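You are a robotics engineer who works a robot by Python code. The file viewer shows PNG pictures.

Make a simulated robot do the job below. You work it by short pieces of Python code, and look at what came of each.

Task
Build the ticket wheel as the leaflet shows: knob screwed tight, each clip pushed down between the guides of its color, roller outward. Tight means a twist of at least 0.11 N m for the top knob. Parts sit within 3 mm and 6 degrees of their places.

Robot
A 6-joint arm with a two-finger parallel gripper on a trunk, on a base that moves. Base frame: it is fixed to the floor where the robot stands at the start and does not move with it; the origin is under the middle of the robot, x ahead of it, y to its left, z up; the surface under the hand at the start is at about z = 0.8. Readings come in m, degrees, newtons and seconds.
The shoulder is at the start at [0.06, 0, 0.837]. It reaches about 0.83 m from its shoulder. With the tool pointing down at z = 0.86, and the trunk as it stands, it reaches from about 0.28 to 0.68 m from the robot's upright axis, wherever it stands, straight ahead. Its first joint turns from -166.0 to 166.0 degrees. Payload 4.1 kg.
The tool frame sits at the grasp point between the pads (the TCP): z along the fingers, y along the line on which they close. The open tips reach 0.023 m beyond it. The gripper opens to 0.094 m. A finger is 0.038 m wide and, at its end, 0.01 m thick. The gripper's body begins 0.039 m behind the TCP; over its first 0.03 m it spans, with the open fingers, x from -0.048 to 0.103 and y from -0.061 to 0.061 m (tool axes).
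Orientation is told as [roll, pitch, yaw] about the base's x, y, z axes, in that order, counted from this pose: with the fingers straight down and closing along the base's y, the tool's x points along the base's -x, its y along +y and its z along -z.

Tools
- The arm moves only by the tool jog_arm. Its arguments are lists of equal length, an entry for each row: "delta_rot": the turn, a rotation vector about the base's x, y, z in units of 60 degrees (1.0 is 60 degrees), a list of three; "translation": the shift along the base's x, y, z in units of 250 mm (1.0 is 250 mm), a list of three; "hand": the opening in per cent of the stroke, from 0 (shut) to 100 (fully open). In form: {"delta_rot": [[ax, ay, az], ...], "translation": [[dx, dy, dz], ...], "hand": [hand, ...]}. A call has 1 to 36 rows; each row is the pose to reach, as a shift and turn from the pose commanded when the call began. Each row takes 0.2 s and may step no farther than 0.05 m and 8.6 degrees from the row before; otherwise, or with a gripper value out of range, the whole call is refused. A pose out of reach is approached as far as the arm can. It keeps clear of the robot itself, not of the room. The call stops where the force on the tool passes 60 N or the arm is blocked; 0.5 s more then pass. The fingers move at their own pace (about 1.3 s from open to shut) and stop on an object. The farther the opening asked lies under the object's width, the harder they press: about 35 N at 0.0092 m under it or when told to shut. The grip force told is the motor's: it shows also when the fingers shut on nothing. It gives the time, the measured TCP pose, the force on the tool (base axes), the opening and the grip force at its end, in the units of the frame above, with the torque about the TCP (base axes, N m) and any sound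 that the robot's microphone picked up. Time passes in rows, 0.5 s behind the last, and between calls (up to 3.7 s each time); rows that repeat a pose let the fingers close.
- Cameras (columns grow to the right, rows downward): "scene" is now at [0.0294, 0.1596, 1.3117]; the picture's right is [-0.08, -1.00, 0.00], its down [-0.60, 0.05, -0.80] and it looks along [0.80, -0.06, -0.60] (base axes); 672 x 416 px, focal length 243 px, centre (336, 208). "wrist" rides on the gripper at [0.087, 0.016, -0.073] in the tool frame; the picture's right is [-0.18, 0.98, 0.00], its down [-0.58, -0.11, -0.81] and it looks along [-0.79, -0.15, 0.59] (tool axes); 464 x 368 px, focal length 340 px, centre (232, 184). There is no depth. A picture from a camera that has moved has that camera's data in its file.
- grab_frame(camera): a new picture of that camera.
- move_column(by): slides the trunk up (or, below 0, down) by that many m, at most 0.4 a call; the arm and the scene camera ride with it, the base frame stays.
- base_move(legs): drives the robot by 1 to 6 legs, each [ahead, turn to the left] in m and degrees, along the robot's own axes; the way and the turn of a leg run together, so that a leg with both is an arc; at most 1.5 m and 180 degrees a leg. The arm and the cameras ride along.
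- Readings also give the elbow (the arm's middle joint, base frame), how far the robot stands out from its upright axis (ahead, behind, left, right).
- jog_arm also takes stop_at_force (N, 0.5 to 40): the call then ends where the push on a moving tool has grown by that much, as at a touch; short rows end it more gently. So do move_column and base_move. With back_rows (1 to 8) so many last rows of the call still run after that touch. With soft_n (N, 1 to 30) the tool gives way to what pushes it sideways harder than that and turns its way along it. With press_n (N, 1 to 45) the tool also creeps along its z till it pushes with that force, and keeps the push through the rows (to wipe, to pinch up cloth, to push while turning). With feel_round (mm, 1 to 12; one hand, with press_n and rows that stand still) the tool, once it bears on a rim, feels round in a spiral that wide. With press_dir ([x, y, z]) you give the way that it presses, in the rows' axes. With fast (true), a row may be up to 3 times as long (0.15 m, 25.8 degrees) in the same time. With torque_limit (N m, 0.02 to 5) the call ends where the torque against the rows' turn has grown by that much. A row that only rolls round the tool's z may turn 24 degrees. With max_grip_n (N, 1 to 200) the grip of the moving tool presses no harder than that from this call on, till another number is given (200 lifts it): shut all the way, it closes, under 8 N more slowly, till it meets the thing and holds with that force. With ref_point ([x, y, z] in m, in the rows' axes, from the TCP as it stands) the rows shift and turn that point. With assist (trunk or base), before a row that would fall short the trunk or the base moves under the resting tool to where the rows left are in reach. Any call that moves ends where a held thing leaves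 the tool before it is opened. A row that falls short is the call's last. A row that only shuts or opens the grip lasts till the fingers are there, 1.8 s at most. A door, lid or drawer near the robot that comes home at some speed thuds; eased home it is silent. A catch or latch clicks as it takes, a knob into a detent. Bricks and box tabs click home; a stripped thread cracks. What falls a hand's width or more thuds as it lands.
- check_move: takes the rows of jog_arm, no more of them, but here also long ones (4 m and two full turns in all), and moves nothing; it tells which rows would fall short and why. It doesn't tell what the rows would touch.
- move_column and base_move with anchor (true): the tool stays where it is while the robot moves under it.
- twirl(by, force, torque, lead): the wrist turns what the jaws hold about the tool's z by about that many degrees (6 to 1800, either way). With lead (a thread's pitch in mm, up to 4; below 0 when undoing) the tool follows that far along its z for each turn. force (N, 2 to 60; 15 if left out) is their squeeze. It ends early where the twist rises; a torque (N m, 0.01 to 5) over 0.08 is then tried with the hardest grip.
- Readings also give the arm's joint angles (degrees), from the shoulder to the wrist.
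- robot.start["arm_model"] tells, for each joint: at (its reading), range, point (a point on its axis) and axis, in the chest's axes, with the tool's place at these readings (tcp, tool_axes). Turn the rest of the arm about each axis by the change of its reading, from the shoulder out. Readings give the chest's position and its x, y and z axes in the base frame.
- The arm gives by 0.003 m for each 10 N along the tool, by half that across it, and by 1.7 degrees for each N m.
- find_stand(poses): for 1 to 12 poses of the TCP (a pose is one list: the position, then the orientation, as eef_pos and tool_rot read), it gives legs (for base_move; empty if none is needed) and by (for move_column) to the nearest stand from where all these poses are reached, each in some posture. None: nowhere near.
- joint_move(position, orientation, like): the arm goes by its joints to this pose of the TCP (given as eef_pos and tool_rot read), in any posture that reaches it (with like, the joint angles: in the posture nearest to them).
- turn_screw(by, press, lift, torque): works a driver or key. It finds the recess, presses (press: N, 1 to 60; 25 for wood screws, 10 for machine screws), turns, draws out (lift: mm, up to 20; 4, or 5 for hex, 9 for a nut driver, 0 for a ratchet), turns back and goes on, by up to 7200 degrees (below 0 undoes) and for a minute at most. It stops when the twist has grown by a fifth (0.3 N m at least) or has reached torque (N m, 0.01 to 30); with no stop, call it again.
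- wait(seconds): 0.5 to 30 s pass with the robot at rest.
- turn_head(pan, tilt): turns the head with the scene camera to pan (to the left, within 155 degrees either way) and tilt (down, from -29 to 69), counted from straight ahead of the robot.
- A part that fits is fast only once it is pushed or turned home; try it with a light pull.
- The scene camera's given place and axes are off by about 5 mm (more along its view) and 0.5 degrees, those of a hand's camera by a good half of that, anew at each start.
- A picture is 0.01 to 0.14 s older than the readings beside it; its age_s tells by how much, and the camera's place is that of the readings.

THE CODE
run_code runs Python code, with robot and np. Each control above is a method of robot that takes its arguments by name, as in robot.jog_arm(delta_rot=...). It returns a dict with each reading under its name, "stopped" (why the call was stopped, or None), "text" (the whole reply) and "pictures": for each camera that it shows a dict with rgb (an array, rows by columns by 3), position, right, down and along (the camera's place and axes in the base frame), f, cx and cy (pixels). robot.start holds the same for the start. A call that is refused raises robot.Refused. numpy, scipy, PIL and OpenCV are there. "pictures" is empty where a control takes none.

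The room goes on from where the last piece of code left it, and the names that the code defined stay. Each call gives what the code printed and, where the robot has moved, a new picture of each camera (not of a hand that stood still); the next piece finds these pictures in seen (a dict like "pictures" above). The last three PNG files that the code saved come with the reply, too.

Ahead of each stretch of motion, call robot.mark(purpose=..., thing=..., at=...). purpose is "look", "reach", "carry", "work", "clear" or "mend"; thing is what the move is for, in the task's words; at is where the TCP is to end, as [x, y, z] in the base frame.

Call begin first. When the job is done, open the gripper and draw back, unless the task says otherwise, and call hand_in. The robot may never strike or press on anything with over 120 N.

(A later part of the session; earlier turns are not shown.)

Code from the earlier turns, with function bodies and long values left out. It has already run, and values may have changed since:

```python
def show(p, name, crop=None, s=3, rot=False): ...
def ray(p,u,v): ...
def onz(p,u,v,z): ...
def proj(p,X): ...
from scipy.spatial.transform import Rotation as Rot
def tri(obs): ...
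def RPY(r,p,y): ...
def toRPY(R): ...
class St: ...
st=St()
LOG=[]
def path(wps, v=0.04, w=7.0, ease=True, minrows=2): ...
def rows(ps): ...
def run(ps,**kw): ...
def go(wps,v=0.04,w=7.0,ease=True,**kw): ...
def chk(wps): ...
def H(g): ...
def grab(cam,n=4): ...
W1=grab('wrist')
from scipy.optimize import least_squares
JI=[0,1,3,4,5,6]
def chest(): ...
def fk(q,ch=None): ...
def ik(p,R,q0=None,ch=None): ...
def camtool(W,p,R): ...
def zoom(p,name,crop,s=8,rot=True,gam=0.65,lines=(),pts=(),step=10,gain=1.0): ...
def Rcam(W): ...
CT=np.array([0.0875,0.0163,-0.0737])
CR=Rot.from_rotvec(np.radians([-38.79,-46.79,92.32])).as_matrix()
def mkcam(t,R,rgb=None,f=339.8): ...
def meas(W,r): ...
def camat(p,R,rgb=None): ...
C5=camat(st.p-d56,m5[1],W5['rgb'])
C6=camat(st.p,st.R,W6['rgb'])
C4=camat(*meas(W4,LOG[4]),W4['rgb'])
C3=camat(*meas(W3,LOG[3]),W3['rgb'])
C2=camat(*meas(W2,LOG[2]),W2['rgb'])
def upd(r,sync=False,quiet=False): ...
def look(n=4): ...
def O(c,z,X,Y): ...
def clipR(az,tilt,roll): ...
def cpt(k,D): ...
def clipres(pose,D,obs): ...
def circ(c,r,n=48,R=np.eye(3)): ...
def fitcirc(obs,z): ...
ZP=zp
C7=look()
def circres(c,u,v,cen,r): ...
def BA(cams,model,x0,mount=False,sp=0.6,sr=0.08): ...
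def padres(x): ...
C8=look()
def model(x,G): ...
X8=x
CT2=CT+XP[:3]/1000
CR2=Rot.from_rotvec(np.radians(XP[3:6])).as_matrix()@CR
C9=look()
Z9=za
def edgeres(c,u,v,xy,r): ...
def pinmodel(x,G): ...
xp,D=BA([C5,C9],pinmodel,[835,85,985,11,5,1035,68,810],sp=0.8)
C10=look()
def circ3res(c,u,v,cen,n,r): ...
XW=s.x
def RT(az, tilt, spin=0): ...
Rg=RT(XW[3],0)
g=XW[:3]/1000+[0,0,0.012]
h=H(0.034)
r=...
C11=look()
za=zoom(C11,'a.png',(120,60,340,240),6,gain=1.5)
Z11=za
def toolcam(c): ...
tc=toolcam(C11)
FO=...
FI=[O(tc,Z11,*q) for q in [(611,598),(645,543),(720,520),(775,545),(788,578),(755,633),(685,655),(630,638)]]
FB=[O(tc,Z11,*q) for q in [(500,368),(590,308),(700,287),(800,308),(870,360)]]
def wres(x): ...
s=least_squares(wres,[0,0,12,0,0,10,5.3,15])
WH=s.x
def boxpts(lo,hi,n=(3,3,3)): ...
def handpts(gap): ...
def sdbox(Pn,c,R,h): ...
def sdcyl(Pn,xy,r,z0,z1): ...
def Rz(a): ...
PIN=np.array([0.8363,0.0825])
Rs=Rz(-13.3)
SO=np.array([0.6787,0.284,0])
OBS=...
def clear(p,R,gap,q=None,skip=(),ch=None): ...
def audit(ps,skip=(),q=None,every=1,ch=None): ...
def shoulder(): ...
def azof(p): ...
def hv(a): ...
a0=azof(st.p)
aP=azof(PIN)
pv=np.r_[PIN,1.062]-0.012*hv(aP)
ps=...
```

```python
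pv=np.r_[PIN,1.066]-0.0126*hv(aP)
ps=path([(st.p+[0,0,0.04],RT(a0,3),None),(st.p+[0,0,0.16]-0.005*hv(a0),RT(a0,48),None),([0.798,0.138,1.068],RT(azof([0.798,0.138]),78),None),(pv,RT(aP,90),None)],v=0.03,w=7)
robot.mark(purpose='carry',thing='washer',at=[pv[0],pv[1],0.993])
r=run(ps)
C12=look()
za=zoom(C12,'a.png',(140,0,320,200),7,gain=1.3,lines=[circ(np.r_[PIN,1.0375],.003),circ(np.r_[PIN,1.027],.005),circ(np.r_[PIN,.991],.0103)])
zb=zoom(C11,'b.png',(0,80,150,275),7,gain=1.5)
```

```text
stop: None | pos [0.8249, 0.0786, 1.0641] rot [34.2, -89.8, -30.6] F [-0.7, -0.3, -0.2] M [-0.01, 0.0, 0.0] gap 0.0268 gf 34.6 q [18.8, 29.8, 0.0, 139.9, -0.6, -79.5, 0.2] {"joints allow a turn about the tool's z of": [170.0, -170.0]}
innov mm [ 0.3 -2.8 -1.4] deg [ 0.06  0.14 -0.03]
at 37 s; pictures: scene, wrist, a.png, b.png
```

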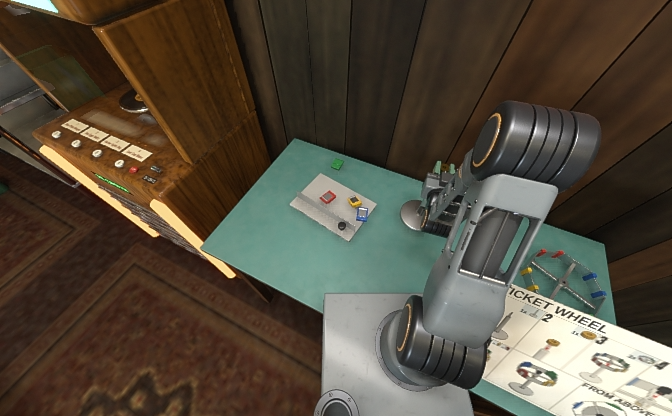

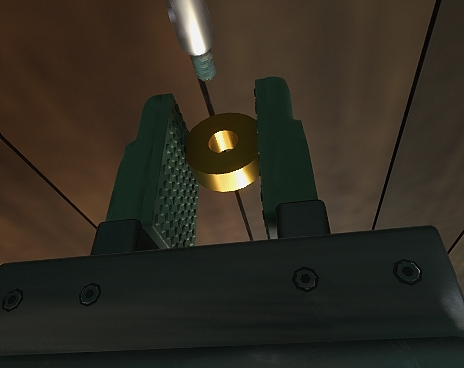

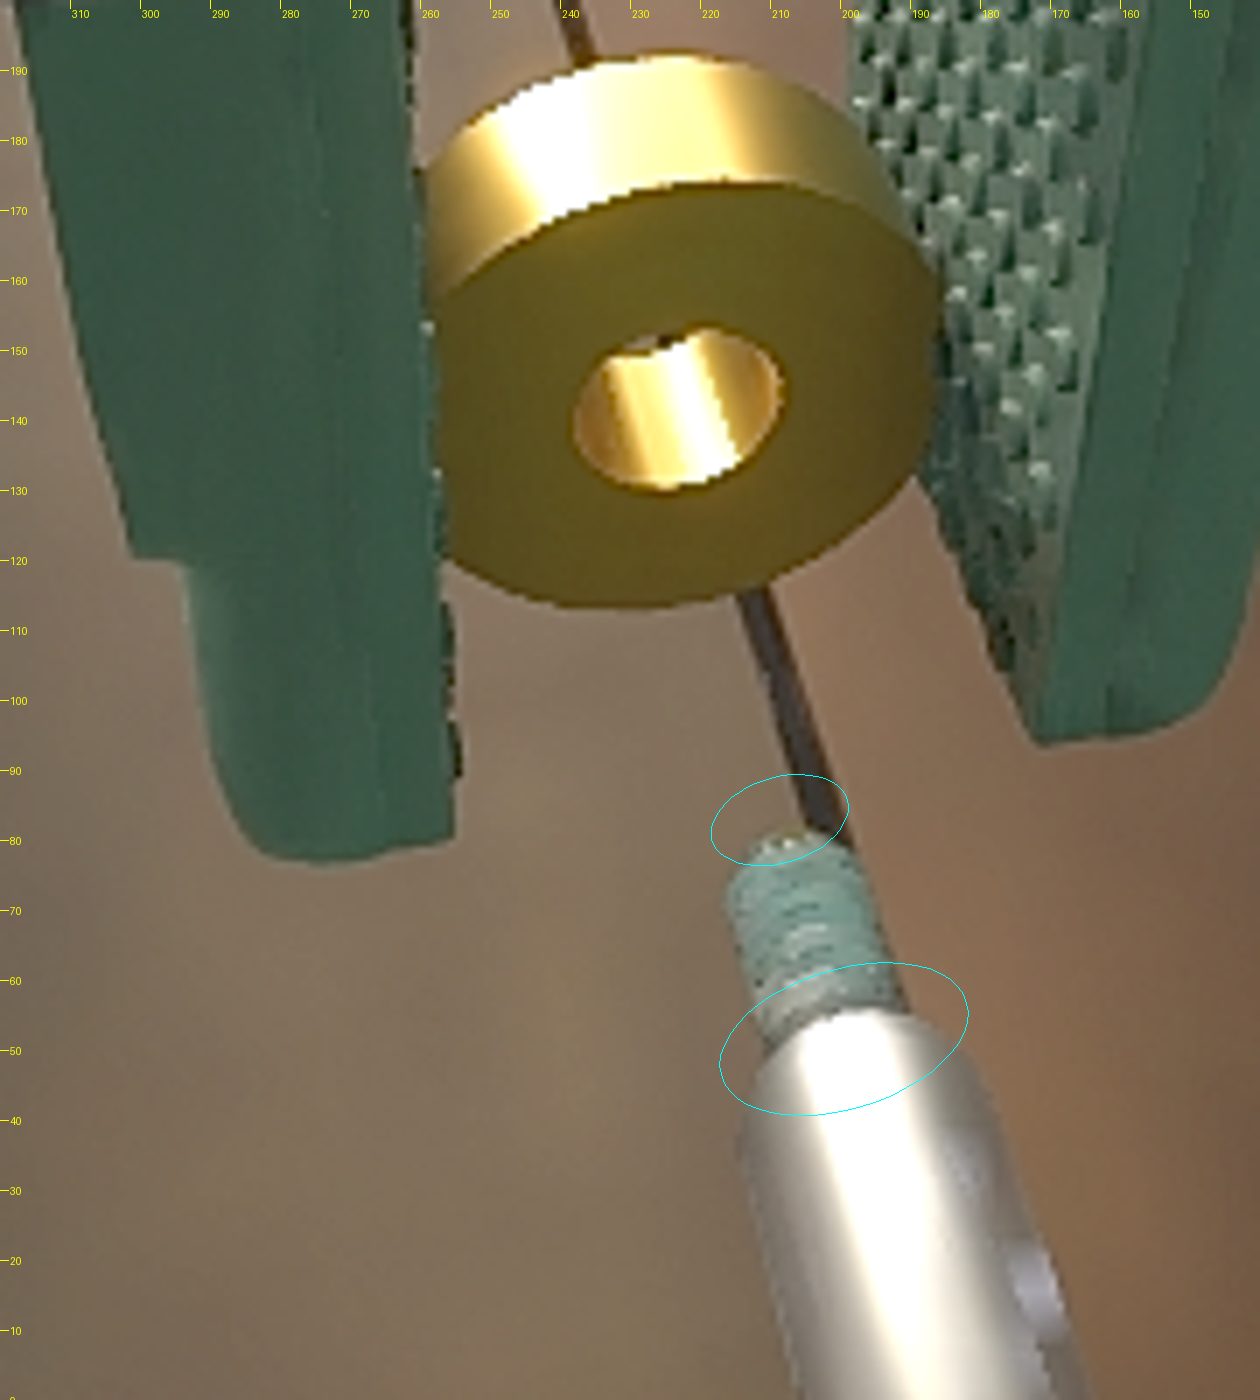

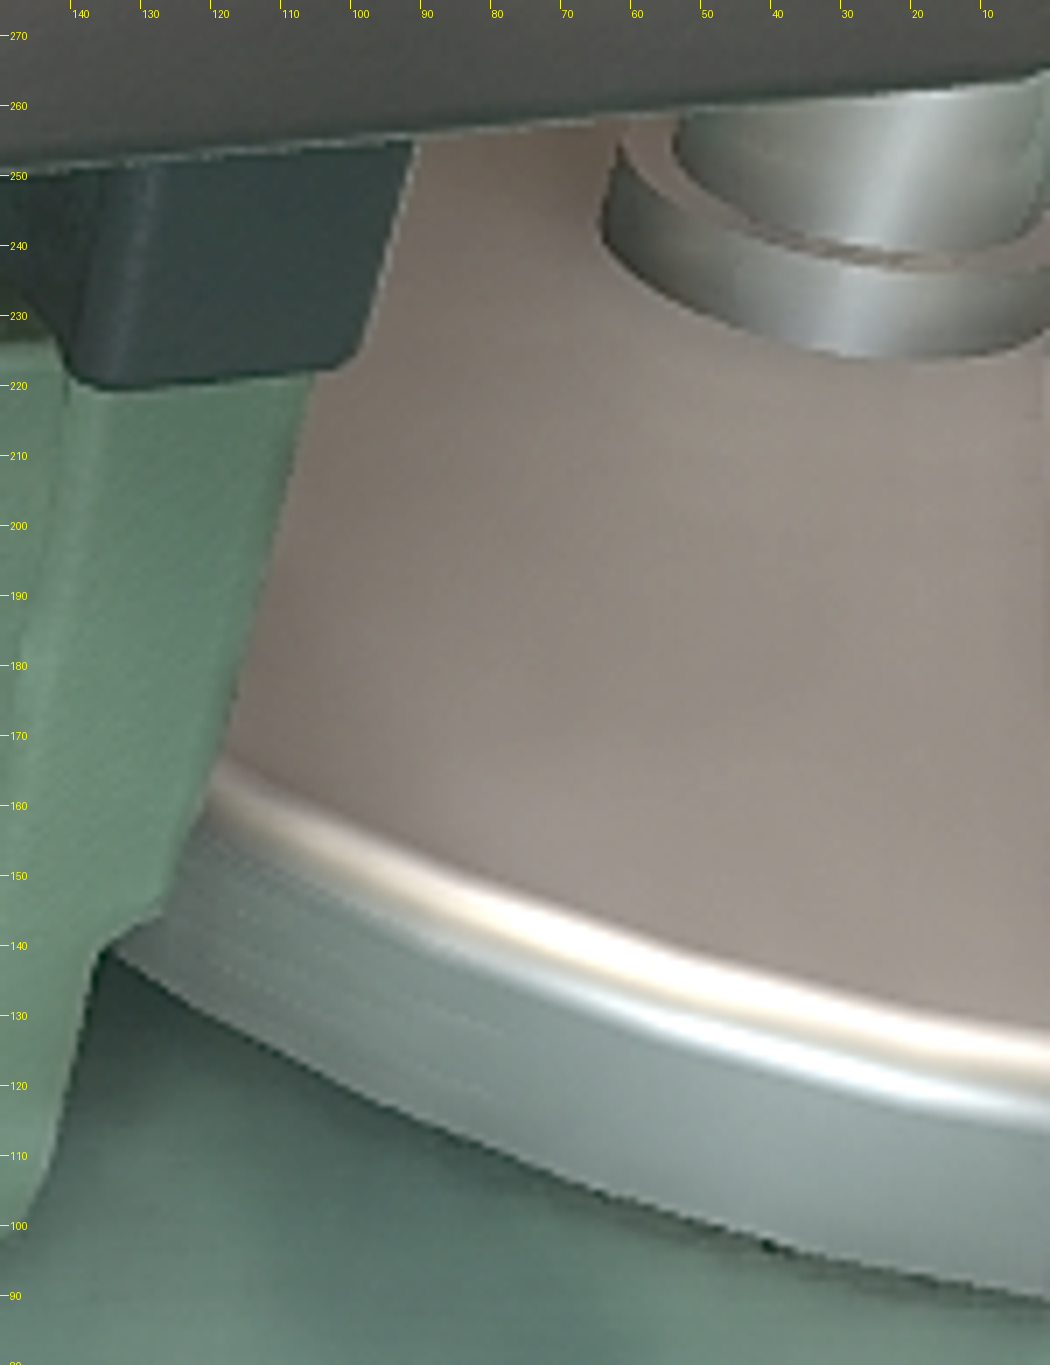

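```python
Z12=za; Z11b=zb
from scipy.ndimage import map_coordinates
def snap(c,a,b,n=8,w=2.5):
    # refine points on the edge from pixel a to pixel b
    a=np.array(a[-2:],float); b=np.array(b[-2:],float); t=(b-a)/np.linalg.norm(b-a); nn=np.array([-t[1],t[0]]); out=[]
    img=c['rgb'].astype(float); ss=np.arange(-w,w+.01,.125)
    for f in np.linspace(0,1,n):
        q=a+(b-a)*f
        prof=np.mean([[map_coordinates(img[...,k],[(q[1]+ss*nn[1]+o*t[1])-.5,(q[0]+ss*nn[0]+o*t[0])-.5],order=1,mode='nearest') for k in range(3)] for o in (-1.5,-.75,0,.75,1.5)],0)
        gq=np.linalg.norm(np.gradient(prof,axis=1),axis=0); wt=np.clip(gq-0.5*gq.max(),0,None); wt[np.abs(ss-ss[gq.argmax()])>1.2]=0
        e=q+nn*(wt*ss).sum()/wt.sum(); out.append((c,e[0],e[1]))
    return out
E12=snap(C12,Z12(745,1180),Z12(797,1380))+snap(C12,Z12(1000,1125),Z12(1090,1380))
ST12=[O(C12,Z12,*q) for q in [(730,915),(752,1000),(866,885),(895,970)]]
def f(x,rp=0.005): return [edgeres(c,u,v,x[:2]/1000,rp) for c,u,v in E12]+[0.3*edgeres(c,u,v,x[:2]/1000,x[2]/1000) for c,u,v in ST12]
s=least_squares(f,[836,82,3]); print('by size',s.x,s.fun.std())
POST11=[O(C11,Z11b,676,130)]
CH=[O(C12,Z12,*q) for q in [(775,1052),(810,1022),(865,1008),(915,1016)]]+[O(C9,Z9,*q) for q in [(812,198),(838,207),(858,204)]]
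COL=[O(C11,Z11b,*q) for q in [(602,238),(660,298),(780,340),(900,356),(1020,342)]]+[O(C9,Z9,*q) for q in [(724,1310),(760,1362),(822,1385),(885,1358),(914,1310)]]+[O(C5,ZP,*q) for q in [(368,930),(400,962),(442,975),(485,960),(510,928)]]
def pinmodel2(x,G):
    y=x/1000
    return np.r_[pinmodel(x[:8],G),[edgeres(G(c),u,v,y[:2],y[4]) for c,u,v in E12],[edgeres(G(c),u,v,y[:2],y[3]) for c,u,v in POST11],[0.6*circres(G(c),u,v,np.r_[y[:2],y[8]],y[9]) for c,u,v in CH],[0.6*circres(G(c),u,v,np.r_[y[:2],y[10]],y[11]) for c,u,v in COL]]
xp2,D=BA([C5,C9,C11,C12],pinmodel2,np.r_[xp[:8],1026,3.7,825,13],sp=0.9)
print('pin in present frame',xp2[:2]-xp2[-6:-4],'washer',(st.p+st.R@WH[:3]/1000)*1000)
```

```text
by size [838.3985  82.4209   2.9543] 0.545586719255437
x [ 836.9    82.24  989.94   10.35    4.91 1036.73   68.51  817.46 1026.62
    3.34  824.87   13.76] 
sd [0.9  0.58 0.74 0.13 0.06 0.71 0.71 1.81 0.62 0.37 1.06 0.36] 
cam corr
 [[-0.08 -0.59 -0.09 -0.04  0.02 -0.02]
 [-0.11  0.93 -0.1   0.01  0.    0.01]
 [ 0.2   0.06  0.17 -0.   -0.    0.  ]
 [-0.01 -0.4   0.02  0.01 -0.   -0.  ]] 
rms 0.69 max 4.5
pin in present frame [836.9188  82.6424] washer [ 836.4538   81.4949 1068.0502]
at 37 s; pictures: none, as the robot has not moved
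```

```python
PIN=np.array([0.8372,0.0824])
base=st.p+[0.00095,0.00105,0]
def at(z,b=None): b=base if b is None else b; return np.array([b[0],b[1],z])
r=run([(at(z),st.R,0) for z in (1.058,1.049,1.043)])
r=run([(at(z),st.R,0) for z in (1.039,1.035,1.031,1.029,1.027,1.025,1.023,1.020,1.015,1.010,1.005,1.000,0.997,0.995,0.9935,0.9925,0.9915,0.9905)],stop_at_force=3)
C13=look()
za=zoom(C13,'a.png',(140,0,320,240),6,gain=1.3)
```

```text
stop: None | pos [0.8262, 0.0807, 1.0417] rot [19.4, -89.8, -15.8] F [-0.8, 0.5, -0.5] M [0.0, 0.02, 0.0] gap 0.0268 gf 34.5 q [18.5, 34.7, 0.0, 138.2, -0.4, -82.6, 0.1] {"joints allow a turn about the tool's z of": [170.0, -170.0]}
stop: stopped in row 8: the force on the tool changed by as much as was asked; the commanded pose now lies on the row's line, as far along as the tool got | pos [0.8255, 0.0824, 1.0269] rot [19.9, -89.8, -16.2] F [0.4, 0.7, 0.7] M [-0.06, 0.01, -0.01] gap 0.0268 gf 35.0 q [18.1, 37.9, 0.0, 137.2, 0.0, -84.9, 0.1] {"joints allow a turn about the tool's z of": [170.0, -170.0], 'stopped in row 8': "the force on the tool changed by as much as was asked; the commanded pose now lies on the row's line, as far along as the tool got"}
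innov mm [-0.4  0.5  0.7] deg [ 0.01 -0.    0.03]
at 40 s; pictures: scene, wrist, a.png
```

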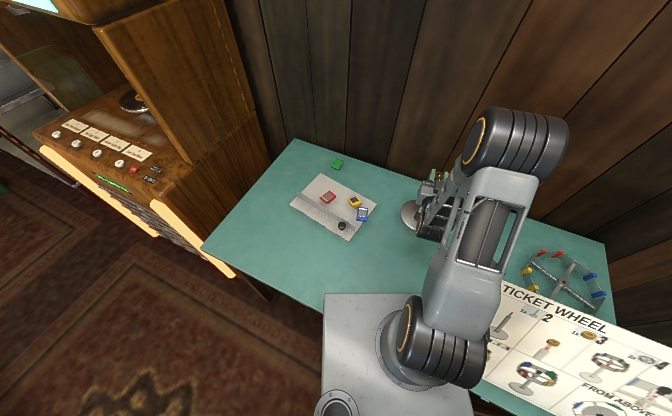

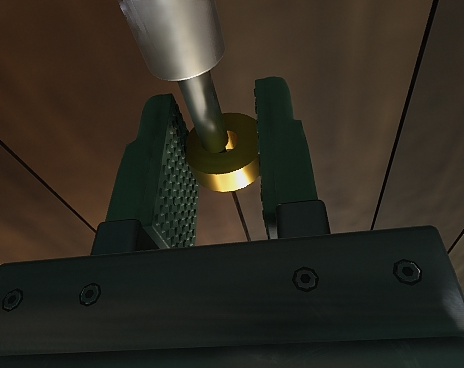

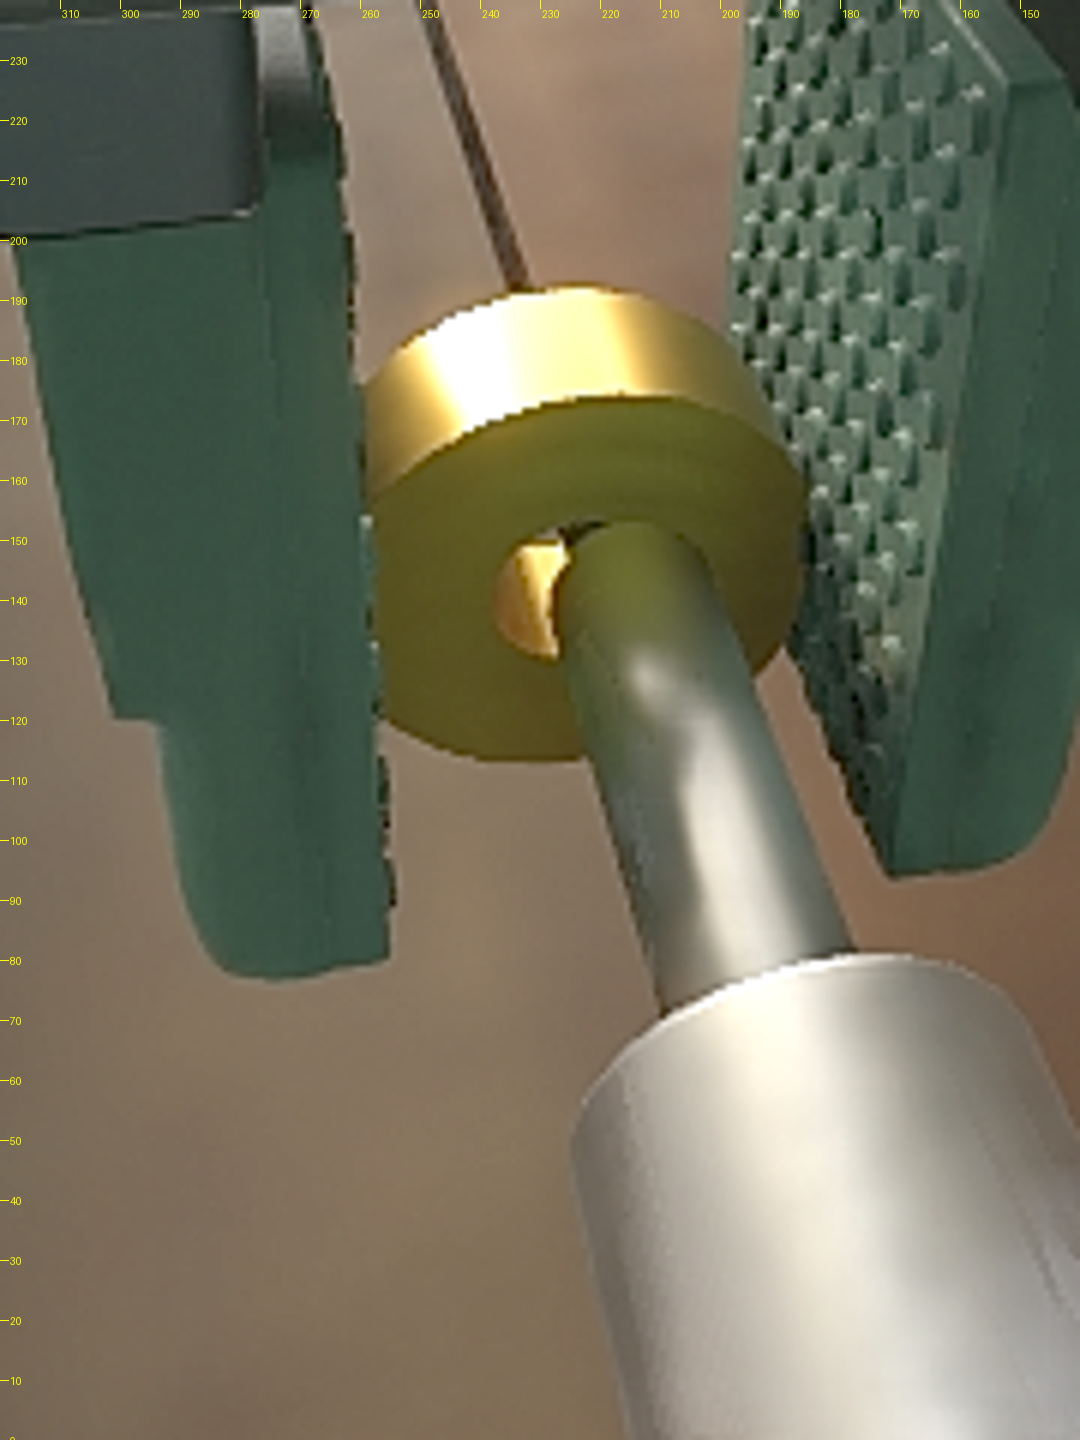

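```python
Z13=za
E13=snap(C13,Z13(595,775),Z13(655,985))+snap(C13,Z13(765,700),Z13(848,925))
P13=snap(C13,Z13(578,1200),Z13(630,1410))
SH13=[O(C13,Z13,*q) for q in [(585,1100),(660,1020),(760,972),(870,953),(960,966),(1015,1005)]]
def pinfit(E,cam,rp=0.00495):
    s=least_squares(lambda x:[edgeres(cam,u,v,x[:2]/1000,rp) for c,u,v in E],[836,82]); return s.x.round(2)
r12=LOG[-3]; r13=LOG[-1]
for E,rr in ((E12,r12),(E13,r13)):
    print('eef',rr['eef_pos'],pinfit(E,camat(np.array(rr['eef_pos']),RPY(*rr['tool_rot']))),'fk',fk(rr['joint angles'])[0],pinfit(E,camat(*fk(rr['joint angles'])[:2])),rr['chest position'],rr['chest axes'][0])
pn=pinfit(E13,C13); print(pn,'washer',(st.p+st.R@WH[:3]/1000)*1000)
s=least_squares(lambda x:[circres(c,u,v,np.r_[pn,x[0]]/1000,x[1]/1000) for c,u,v in SH13]+[edgeres(c,u,v,pn/1000,x[1]/1000+.0002) for c,u,v in P13],[990,10]); print(s.x)
print(st.p,base)
```

```text
eef [0.8249, 0.0786, 1.0641] [838.51  80.69] fk [0.8229 0.0786 1.0631] [836.44  80.65] [0.3084, 0.0301, 1.1359] [0.9282, 0.372, 0.0002]
eef [0.8255, 0.0824, 1.0269] [837.2   80.85] fk [0.8254 0.0825 1.0267] [837.08  81.  ] [0.3085, 0.0301, 1.1358] [0.9282, 0.372, 0.0]
[836.85  81.38] washer [ 837.7639   83.9093 1030.2525]
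[989.588   10.4778]
[0.8251 0.0829 1.0276] [0.8248 0.0816 1.0654]
at 40 s; pictures: none, as the robot has not moved
```

```python
CL=[(C5,5),(C6,6),(C7,7),(C8,10),(C9,11),(C10,12),(C11,17),(C12,18),(C13,20)]
print(len(LOG))
for i in range(5,21):
    rr=LOG[i]; ch=(np.array(rr['chest position']),np.array(rr['chest axes']).T); ch0=(np.array([0.3093,0.0301,1.1367]),Rz(21.84))
    print(i,rr['chest position'],rr['chest axes'][0],((np.array(rr['eef_pos'])-fk(rr['joint angles'],ch)[0])*1000).round(1),((np.array(rr['eef_pos'])-fk(rr['joint angles'],ch0)[0])*1000).round(1))
for c,i in CL:
    print(i,((np.array(LOG[i]['eef_pos'])-c['p'])*1000).round(1))
    c['pold']=c['p']; c.update(camat(np.array(LOG[i]['eef_pos']),Rot.from_matrix([RPY(*LOG[i]['tool_rot']),c['R']]).mean().as_matrix(),c['rgb']))
def allmodel(x,G):
    y=x[:12]/1000
    return np.r_[pinmodel2(x[:12],G),[edgeres(G(c),u,v,y[:2],y[4]) for c,u,v in E13],[circres(G(c),u,v,y[:3],y[3]) for c,u,v in SH13],model(x[12:],G)]
xa,D=BA([C5,C6,C7,C8,C9,C11,C12,C13],allmodel,np.r_[xp2[:12],X8[:41]],sp=0.9,mount=True)
```

```text
21
5 [0.31, 0.0301, 1.1377] [0.9284, 0.3715, 0.0004] [-1.2  1.3 -1. ] [-0.5  1.1  0.1]
6 [0.3101, 0.0301, 1.1377] [0.9282, 0.372, 0.0001] [-1.3 -0.7  0. ] [-0.5 -0.7  1.1]
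7 [0.3103, 0.0303, 1.1377] [0.9283, 0.3719, -0.0001] [-0.7  0.6 -1.3] [ 0.3  0.8 -0.3]
8 [0.31, 0.0302, 1.1377] [0.9282, 0.372, -0.0001] [-0.3  1.9 -0. ] [0.4 2.  0.9]
9 [0.3101, 0.0302, 1.1377] [0.9283, 0.3719, 0.0] [-0.9 -0.1 -2. ] [-0.  -0.1 -1. ]
10 [0.31, 0.0302, 1.1377] [0.9282, 0.372, 0.0] [-1.3  0.  -1.7] [-0.6  0.1 -0.7]
11 [0.31, 0.0301, 1.1377] [0.9282, 0.372, 0.0] [-2.1 -0.2 -0.9] [-1.4 -0.2  0.1]
12 [0.3099, 0.0301, 1.1377] [0.9283, 0.3719, 0.0001] [-2.1  0.4 -1. ] [-1.4  0.3  0. ]
13 [0.3063, 0.0299, 1.1382] [0.9282, 0.3722, 0.0022] [ 0.3  0.5 -0.4] [-2.1  0.5  2.2]
14 [0.308, 0.0302, 1.1364] [0.9279, 0.3728, 0.0011] [0.3 0.2 1. ] [-0.9  0.8  1.2]
15 [0.3085, 0.0302, 1.1358] [0.9282, 0.3721, 0.0] [-1.2  0.7  0.5] [-2.   0.8 -0.4]
16 [0.3085, 0.0302, 1.1359] [0.9283, 0.3719, 0.0] [ 0.  -0.5  1. ] [-0.8 -0.5  0.2]
17 [0.3085, 0.0301, 1.1359] [0.9282, 0.372, 0.0] [ 0.1 -0.4  1.1] [-0.8 -0.4  0.3]
18 [0.3084, 0.0301, 1.1359] [0.9282, 0.372, 0.0002] [2.1 0.  0.8] [1.2 0.  0.1]
19 [0.3086, 0.03, 1.1359] [0.9282, 0.372, 0.0] [0.7 0.3 0.5] [-0.   0.2 -0.3]
20 [0.3085, 0.0301, 1.1358] [0.9282, 0.372, 0.0] [ 0.1 -0.1  0.2] [-0.7 -0.1 -0.7]
5 [ 0.7 -1.  -1. ]
6 [-0.4 -1.1  1. ]
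7 [ 0.7 -1.  -1.3]
10 [ 0.4 -0.6 -2.4]
11 [-0.2 -0.5 -0.5]
12 [-0.1  0.1  0.3]
17 [-0.2 -0.7  0.2]
18 [ 1.1 -1.9 -1.3]
20 [ 0.4 -0.5 -0.7]
x [ 837.58   80.73  988.75   10.51    4.9  1035.59   68.47  816.58 1025.42
    3.31  824.17   13.89  778.86  307.4   835.58   44.58  -13.88   -0.5
  733.18  273.58  836.71   14.7   -14.51    0.68   39.42   53.62   13.68
   18.94   42.35   27.65   12.33   41.19  828.65  241.77  811.21  678.57
  282.6   850.92  680.99  281.97  851.27  718.22  300.32  822.     14.94
    5.4   678.18  282.54  812.11  673.31  330.48  837.85   14.17] 
sd [0.75 0.49 0.61 0.12 0.06 0.67 0.71 1.75 0.63 0.34 1.01 0.36 1.01 0.5
 1.06 0.39 0.48 0.49 0.84 0.55 1.07 0.34 0.39 0.4  0.27 0.6  0.15 0.22
 0.48 0.26 0.21 0.38 1.33 0.7  1.35 0.69 0.6  1.07 0.7  0.6  1.07 1.
 0.56 1.51 0.15 0.11 0.82 0.77 1.5  1.02 0.59 1.68 0.38] 
cam corr
 [[-0.21 -0.63 -0.34 -0.05  0.03 -0.01]
 [ 0.09  1.07 -0.71  0.03  0.03  0.01]
 [-0.14 -0.56 -0.01 -0.02  0.03 -0.02]
 [-0.28 -0.07  0.58  0.02 -0.05  0.  ]
 [ 0.12  0.74 -0.    0.   -0.03  0.01]
 [-0.01 -0.1   0.02  0.   -0.   -0.  ]
 [-0.36 -0.14  0.16  0.    0.   -0.  ]
 [ 0.8  -0.29  0.31  0.03 -0.01 -0.  ]] 
rms 0.75 max 4.5
mount [  1.41   3.39   2.33  -0.25   0.07   0.21  18.68  48.09  23.13 -28.31
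  21.68] [0.47 0.21 0.56 0.07 0.13 0.09 0.15 0.19 0.38 0.45 0.15]
at 40 s; pictures: none, as the robot has not moved
```

```python
XP=xa[-11:]; CT2=CT+XP[:3]/1000; CR2=Rot.from_rotvec(np.radians(XP[3:6])).as_matrix()@CR
for c in [C2,C3,C4]+[c for c,i in CL]: c.update(camat(c['p'],c['R'],c['rgb']))
PIN=xa[:2]/1000; CD=xa[24:32]; KNOB=xa[49:52]/1000; SO=np.array([0.6797,0.2823,-0.002]); OBS['table']=lambda Q:Q[:,2]-0.8005
def here(r=None):
    r=r or st.last; pf,Rf,_=fk(r['joint angles'],(np.array(r['chest position']),np.array(r['chest axes']).T))
    return 0.62*np.array(r['eef_pos'])+0.38*(pf+[-.0005,.0002,-.0002]), Rot.from_matrix([RPY(*r['tool_rot']),Rf]).mean([.65,.35]).as_matrix()
def upd(r,sync=False,quiet=False):
    st.last=r; LOG.append(r)
    if sync: st.p,st.R=here()
    if not quiet:
        p,R=here()
        print('stop:',r.get('stopped'),'| pos',p.round(4),'err mm',((p-st.p)*1000).round(1),'deg',np.degrees(Rot.from_matrix(R@st.R.T).as_rotvec()).round(1),'F',r['ft_force'],'M',r['moment'],'gap',r['finger_gap'],'gf',r['grip_force'],'q',r['joint angles'], {k:v for k,v in r.items() if k not in robot.start and not k.startswith(('joints allow','stopped in'))})
    return r
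def run(ps,**kw):
    for i in range(0,len(ps),36):
        c=ps[i:i+36]; p0=st.p.copy(); r=robot.jog_arm(**rows(c),**kw)
        st.p,st.R,st.hand=np.array(c[-1][0],float),c[-1][1].copy(),c[-1][2]; sync=('press_n' in kw or 'soft_n' in kw)
        if r.get('stopped'):
            if "row's line" in r['stopped'] and not sync and 'back_rows' not in kw:
                pm=here(r)[0]; Q=[p0]+[np.array(a[0]) for a in c]; best=None
                for k in range(len(c)):
                    e=Q[k+1]-Q[k]; t=np.clip((pm-Q[k])@e/max(e@e,1e-12),0,1); X=Q[k]+t*e; d=np.linalg.norm(X-pm)
                    if best is None or d<best[0]: best=(d,X,k)
                st.p=best[1]; st.R=c[best[2]][1].copy(); st.hand=c[best[2]][2]
            else: sync=True
        upd(r,sync=sync)
        if r.get('stopped'): break
    return r
def look(n=4):
    W=grab('wrist',n); return camat(*here(),W['rgb'])
st.p=np.array([0.8246,0.0821,0.0269+1]); st.R=RT(aP,90)
base=np.array([0.8244,0.0799,0])
r=run([(np.array([0.8245,0.0812,1.028]),st.R,0),(at(1.028),st.R,0)])
r=run([(at(z),st.R,0) for z in (1.0265,1.025,1.023,1.020,1.015,1.010,1.005,1.000,0.997,0.995,0.9935,0.992,0.991,0.990,0.989)],stop_at_force=3)
C14=look()
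za=zoom(C14,'a.png',(140,0,320,240),6,gain=1.3)
```

```text
stop: None | pos [0.825  0.0794 1.0278] err mm [ 0.6 -0.5 -0.2] deg [0.1 0.3 0. ] F [0.1, -0.5, -0.8] M [-0.01, -0.01, 0.04] gap 0.0268 gf 35.0 q [18.7, 37.8, 0.0, 137.4, -0.5, -84.8, 0.1] {}
stop: stopped in row 3: the force on the tool changed by as much as was asked; the commanded pose now lies on the row's line, as far along as the tool got | pos [0.825  0.0797 1.0264] err mm [ 0.6 -0.2  0. ] deg [0.1 0.3 0.1] F [0.3, 0.7, -0.3] M [-0.01, 0.01, -0.04] gap 0.0268 gf 34.9 q [18.7, 38.1, 0.0, 137.2, -0.6, -85.1, 0.1] {}
at 42 s; pictures: scene, wrist, a.png
```

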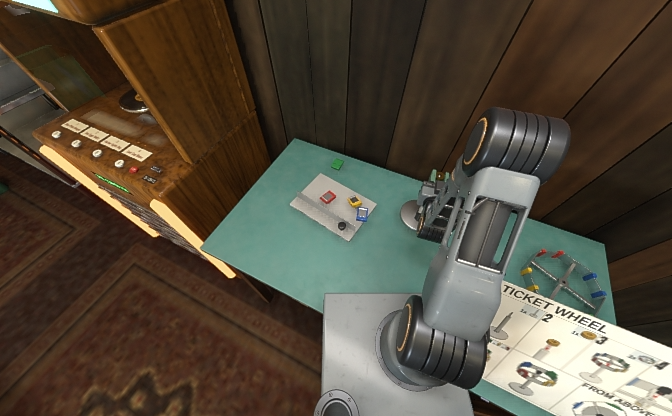

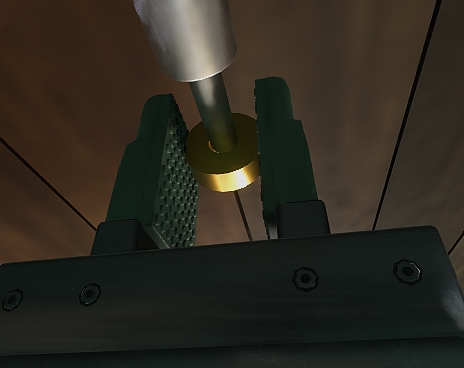

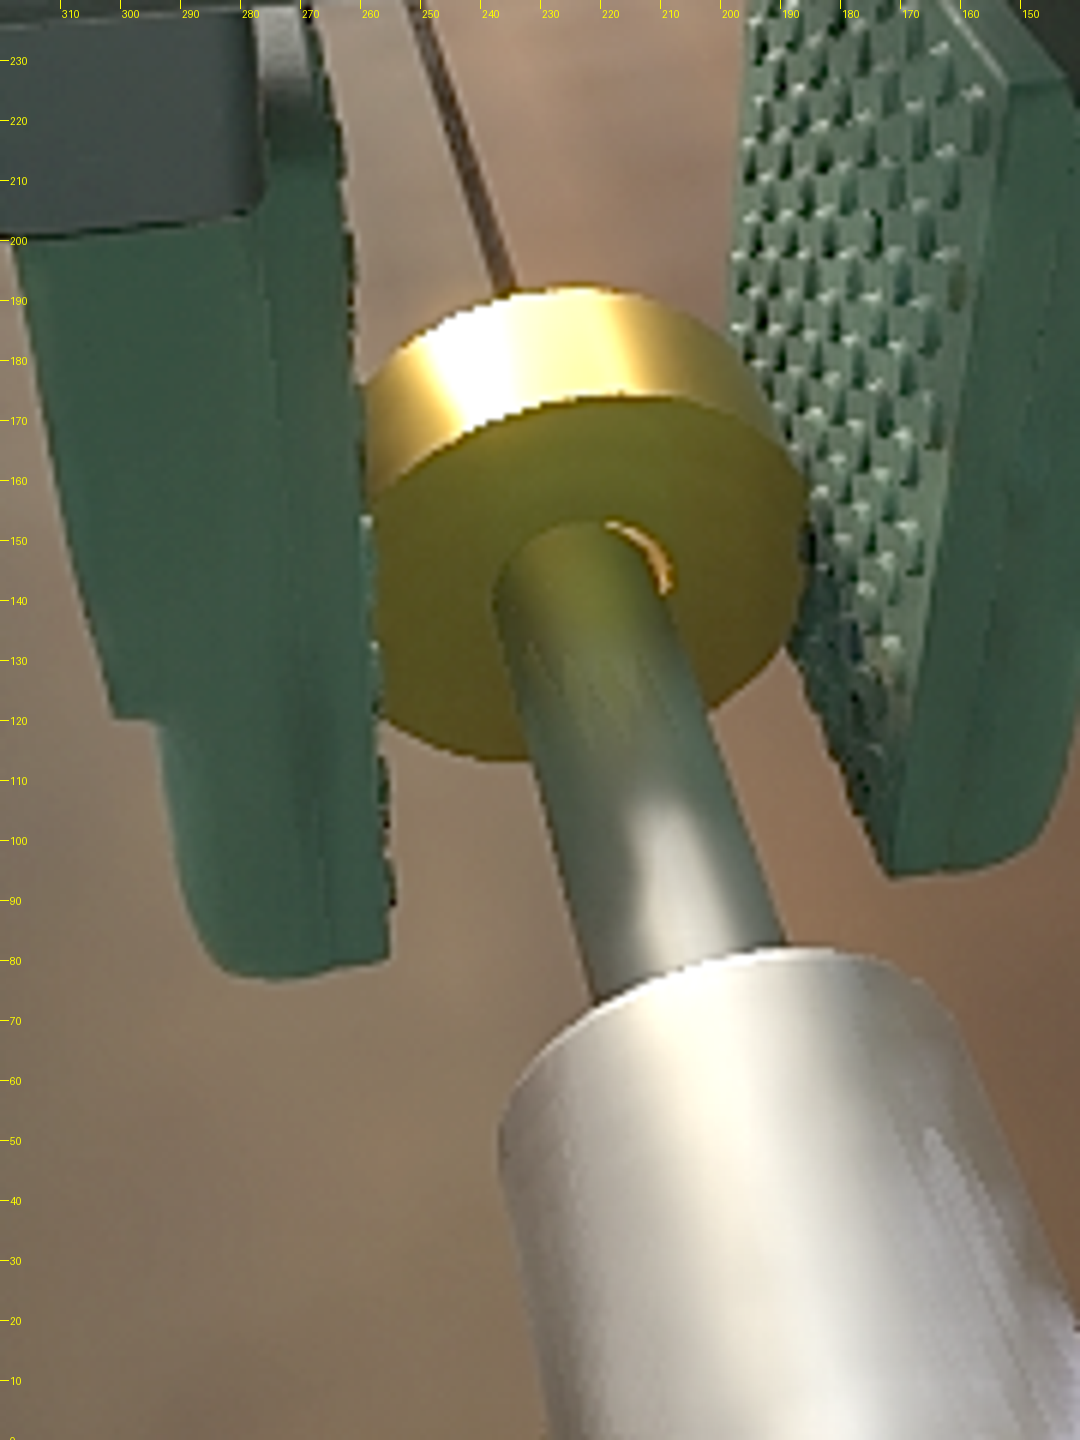

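```python
Z14=za
tc=toolcam(C11); FO=[(tc,)+o[1:] for o in FO]; FI=[(tc,)+o[1:] for o in FI]; FB=[(tc,)+o[1:] for o in FB]
s=least_squares(wres,WH); WH=s.x; print(WH)
E14=snap(C14,Z14(540,785),Z14(588,975))+snap(C14,Z14(715,735),Z14(780,920))
for rp in (0.0049,0.005): 
    pn=pinfit(E14,C14,rp); print(rp,pn,'in tool',(C14['R'].T@(np.r_[pn/1000,1.024]-C14['p']))*1000)
pn=pinfit(E14,C14,0.00495)/1000
hc=C14['p']+C14['R']@(WH[:3]+[5,0,0])/1000
zoom(C14,'a.png',(195,115,250,165),22,gain=2.0,lines=[(circ(hc,WH[6]/1000),'red'),circ(np.r_[pn,hc[2]],0.00495)])
zoom(C14,'b.png',(195,115,250,165),22,gain=2.2,gam=1)
```

```text
[-2.8304  0.1328 12.9946 -0.005   0.0078 10.0093  5.3738 15.    ]
0.0049 [835.97  81.42] in tool [ 2.3876  0.9993 11.062 ]
0.005 [837.68  81.15] in tool [ 2.3794  0.6191 12.7509]
at 42 s; pictures: a.png, b.png
```

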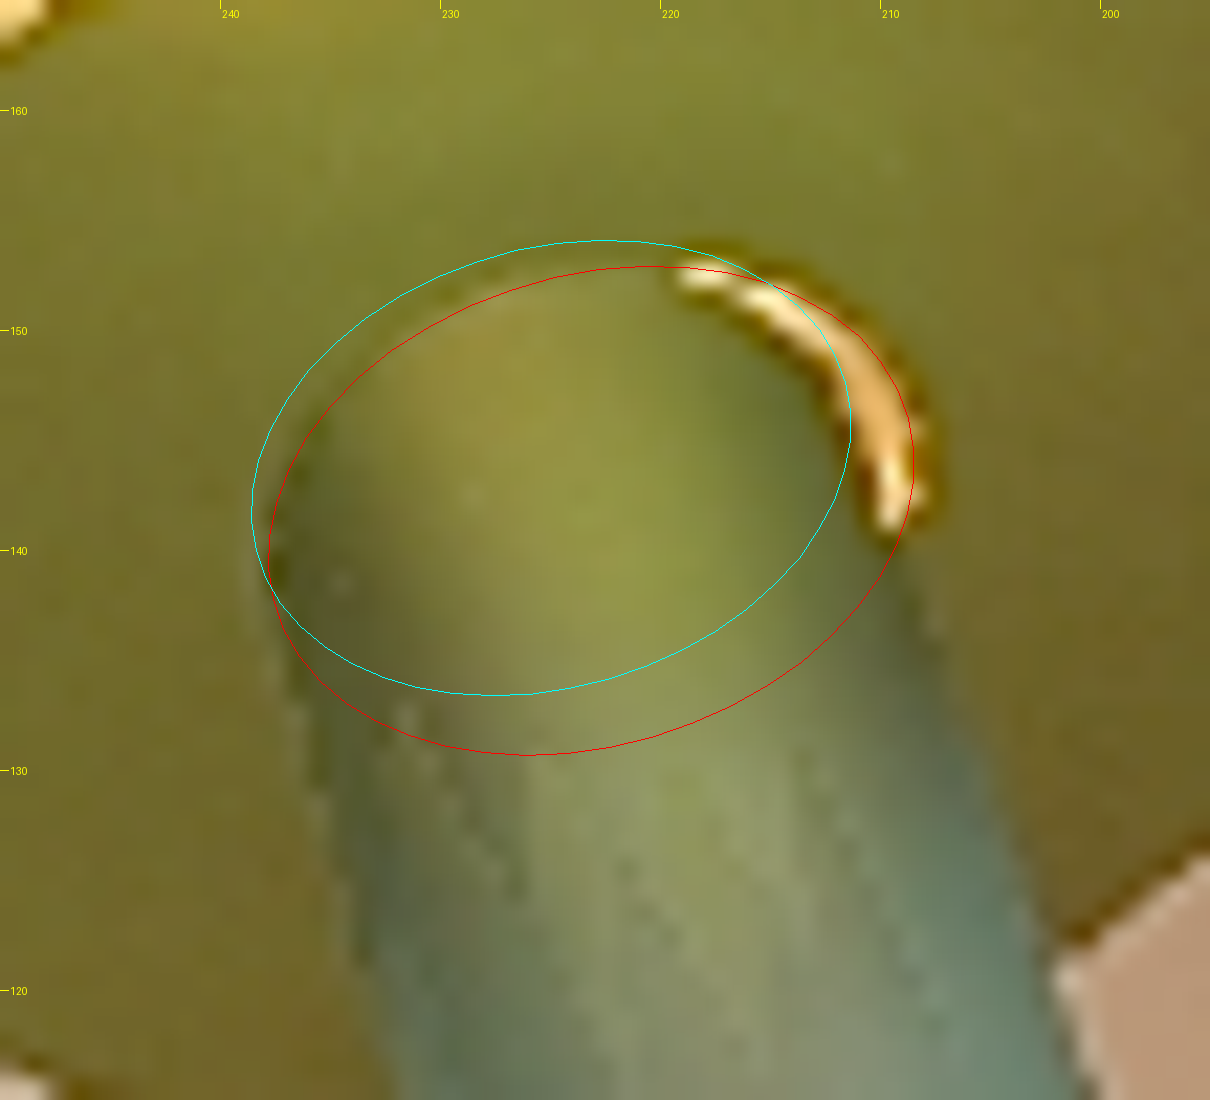

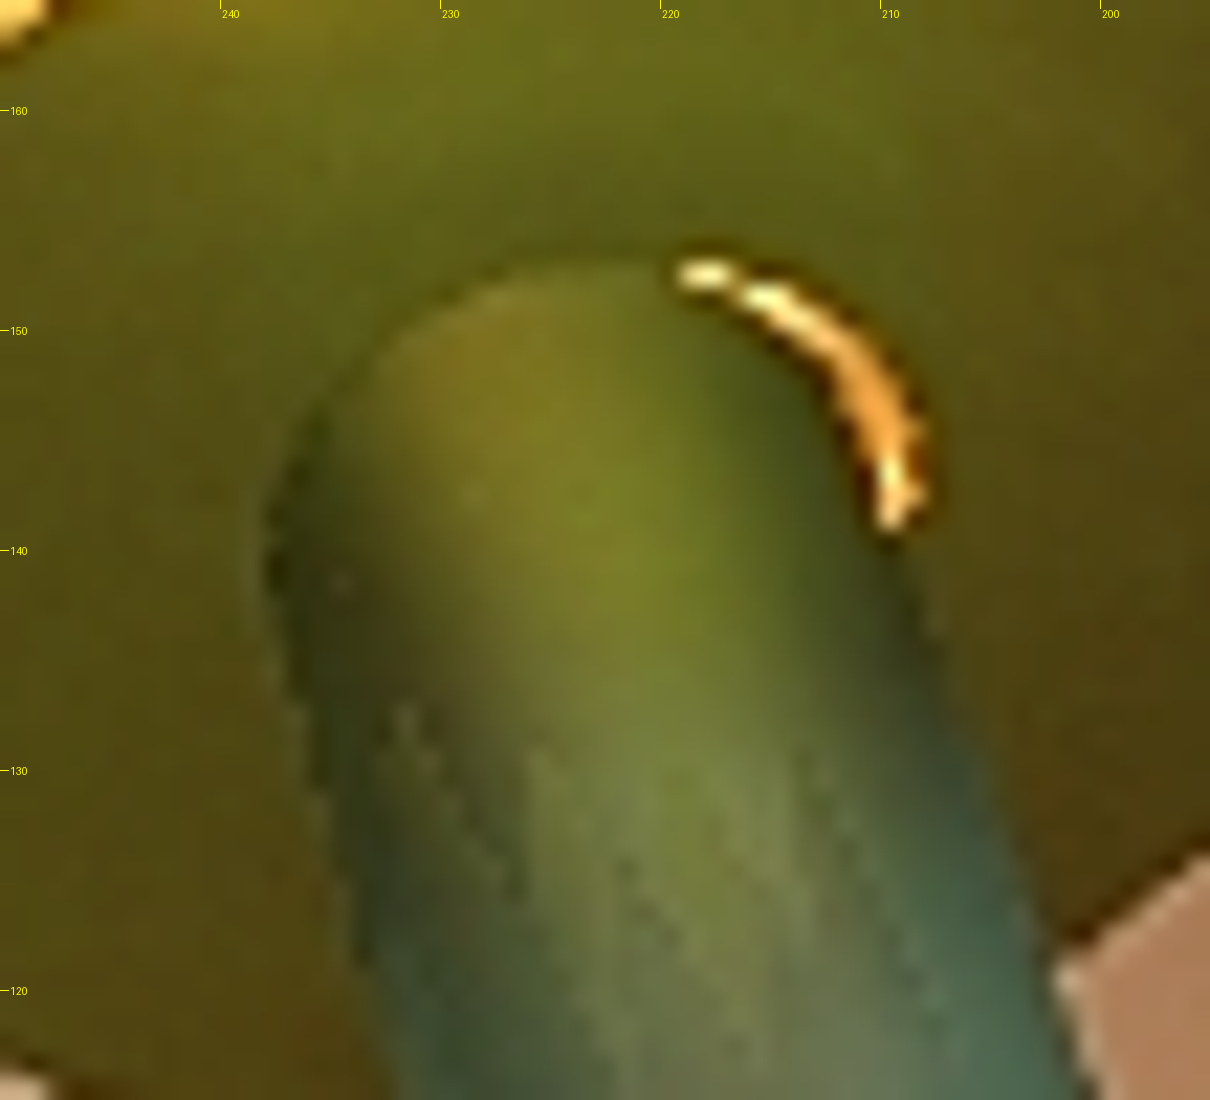

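```python
base=st.p+[-0.0010,0.0005,0]
r=run([(at(1.027),st.R,0)])
r=run([(st.p,st.R,0)]*20,press_n=5,feel_round=2,press_dir=[0,0,-1])
print(r['text'])
C15=look()
za=zoom(C15,'a.png',(140,0,320,240),5,gain=1.3)
```

```text
stop: None | pos [0.824  0.0801 1.0265] err mm [ 0.6 -0.3 -0.5] deg [0.1 0.3 0.1] F [-0.9, -0.2, -0.3] M [-0.05, 0.02, 0.0] gap 0.0268 gf 35.0 q [18.6, 37.9, 0.0, 137.5, -0.5, -85.2, 0.1] {}
stop: stopped in row 20: it sank and bears again, or is held from two sides; the commanded pose is now the measured one | pos [0.8243 0.0808 0.991 ] err mm [0. 0. 0.] deg [0. 0. 0.] F [-2.0, -1.7, -0.2] M [-0.02, 0.03, -0.03] gap 0.0268 gf 35.0 q [17.8, 45.9, 0.0, 134.3, 1.5, -90.3, 0.0] {'mean force': [0.25, -0.38, 2.16], 'the tool went since the first touch': [0.0005, 0.0007, 0.0]}
time_s: 55.1
eef_pos: [0.8245, 0.0811, 0.9914]
tool_rot: [156.0, -89.9, -153.4]
ft_force: [-2.0, -1.7, -0.2]
mean force: [0.25, -0.38, 2.16]
moment: [-0.02, 0.03, -0.03]
finger_gap: 0.0268
grip_force: 35.0
joint angles: [17.8, 45.9, 0.0, 134.3, 1.5, -90.3, 0.0]
elbow: [0.6147, 0.0714, 1.3265]
joints allow a turn about the tool's z of: [170.0, -170.0]
the tool went since the first touch: [0.0005, 0.0007, 0.0]
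trunk travel left (down, up): [-0.567, 0.023]
robot x, y, heading: [0.3115, 0.0298, 21.9]
stands out: [0.527, 0.255, 0.276, 0.268]
chest position: [0.3083, 0.0298, 1.1358]
chest axes: [[0.9282, 0.3721, 0.0004], [-0.3721, 0.9282, 0.0002], [-0.0003, -0.0003, 1.0]]
head pan, tilt: [0.1, 55.9]
stopped in row 20: it sank and bears again, or is held from two sides; the commanded pose is now the measured one
at 55 s; pictures: scene, wrist, a.png
```

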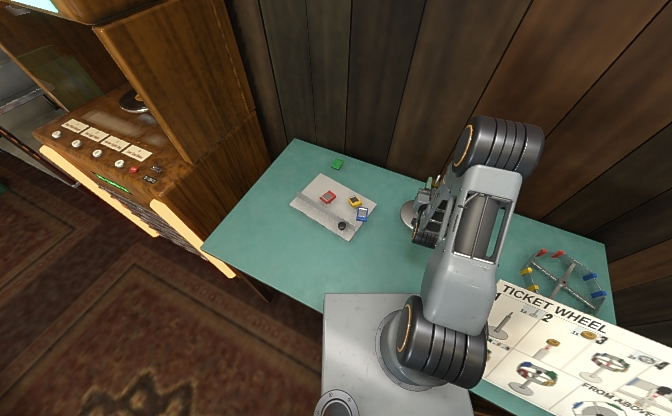

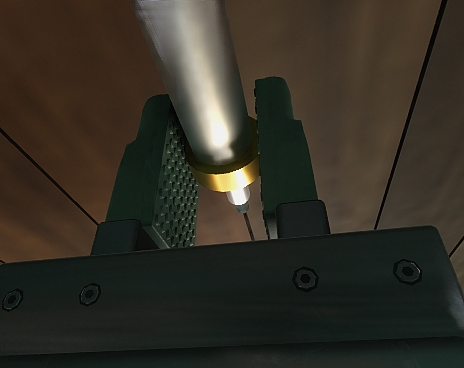

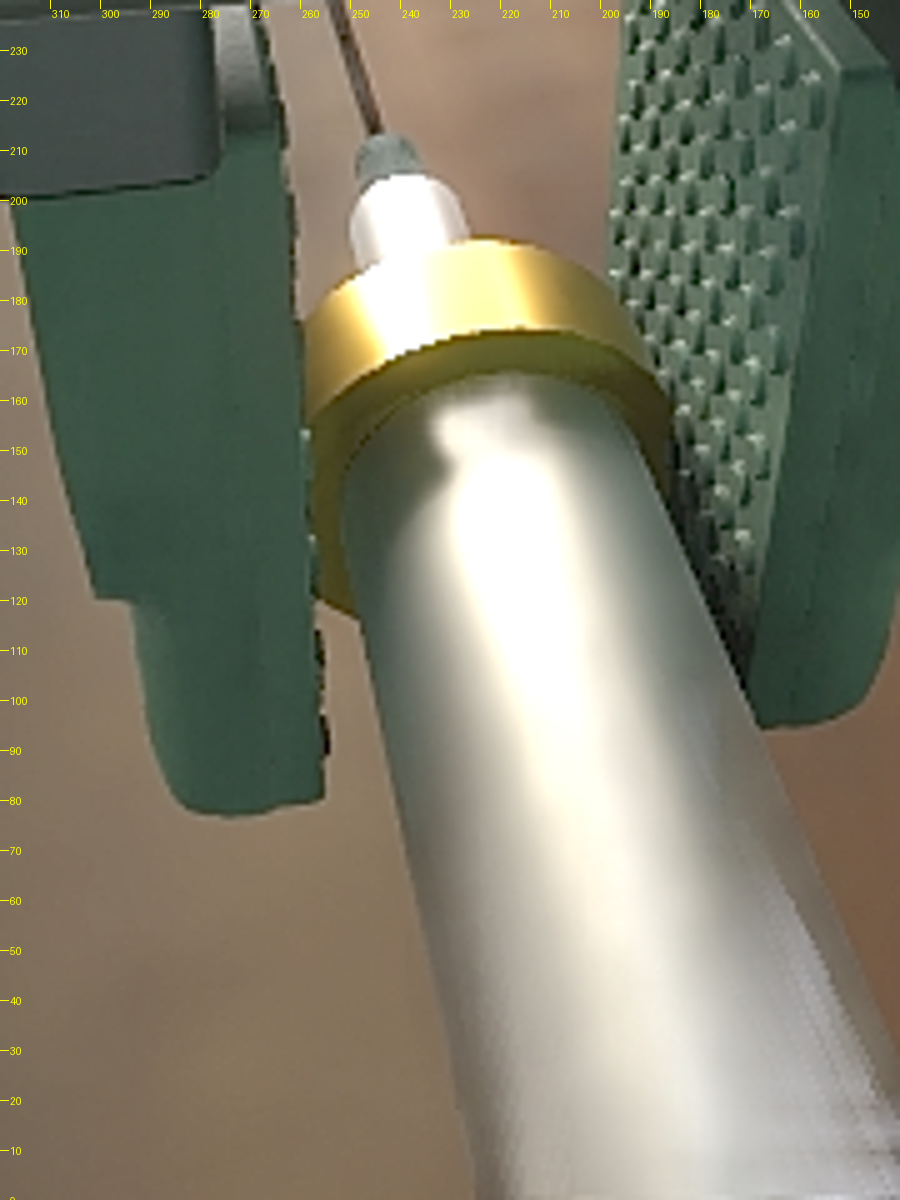

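```python
PIN=np.array([0.8371,0.0810])
z3=zoom(C3,'a.png',(185,0,310,90),11,gain=1.5)
z2=zoom(C2,'b.png',(215,65,325,140),12,gain=1.5)
zoom(W1,'c.png',(120,130,230,220),12,gain=1.2,gam=0.9)
```

```text
at 55 s; pictures: a.png, b.png, c.png
```

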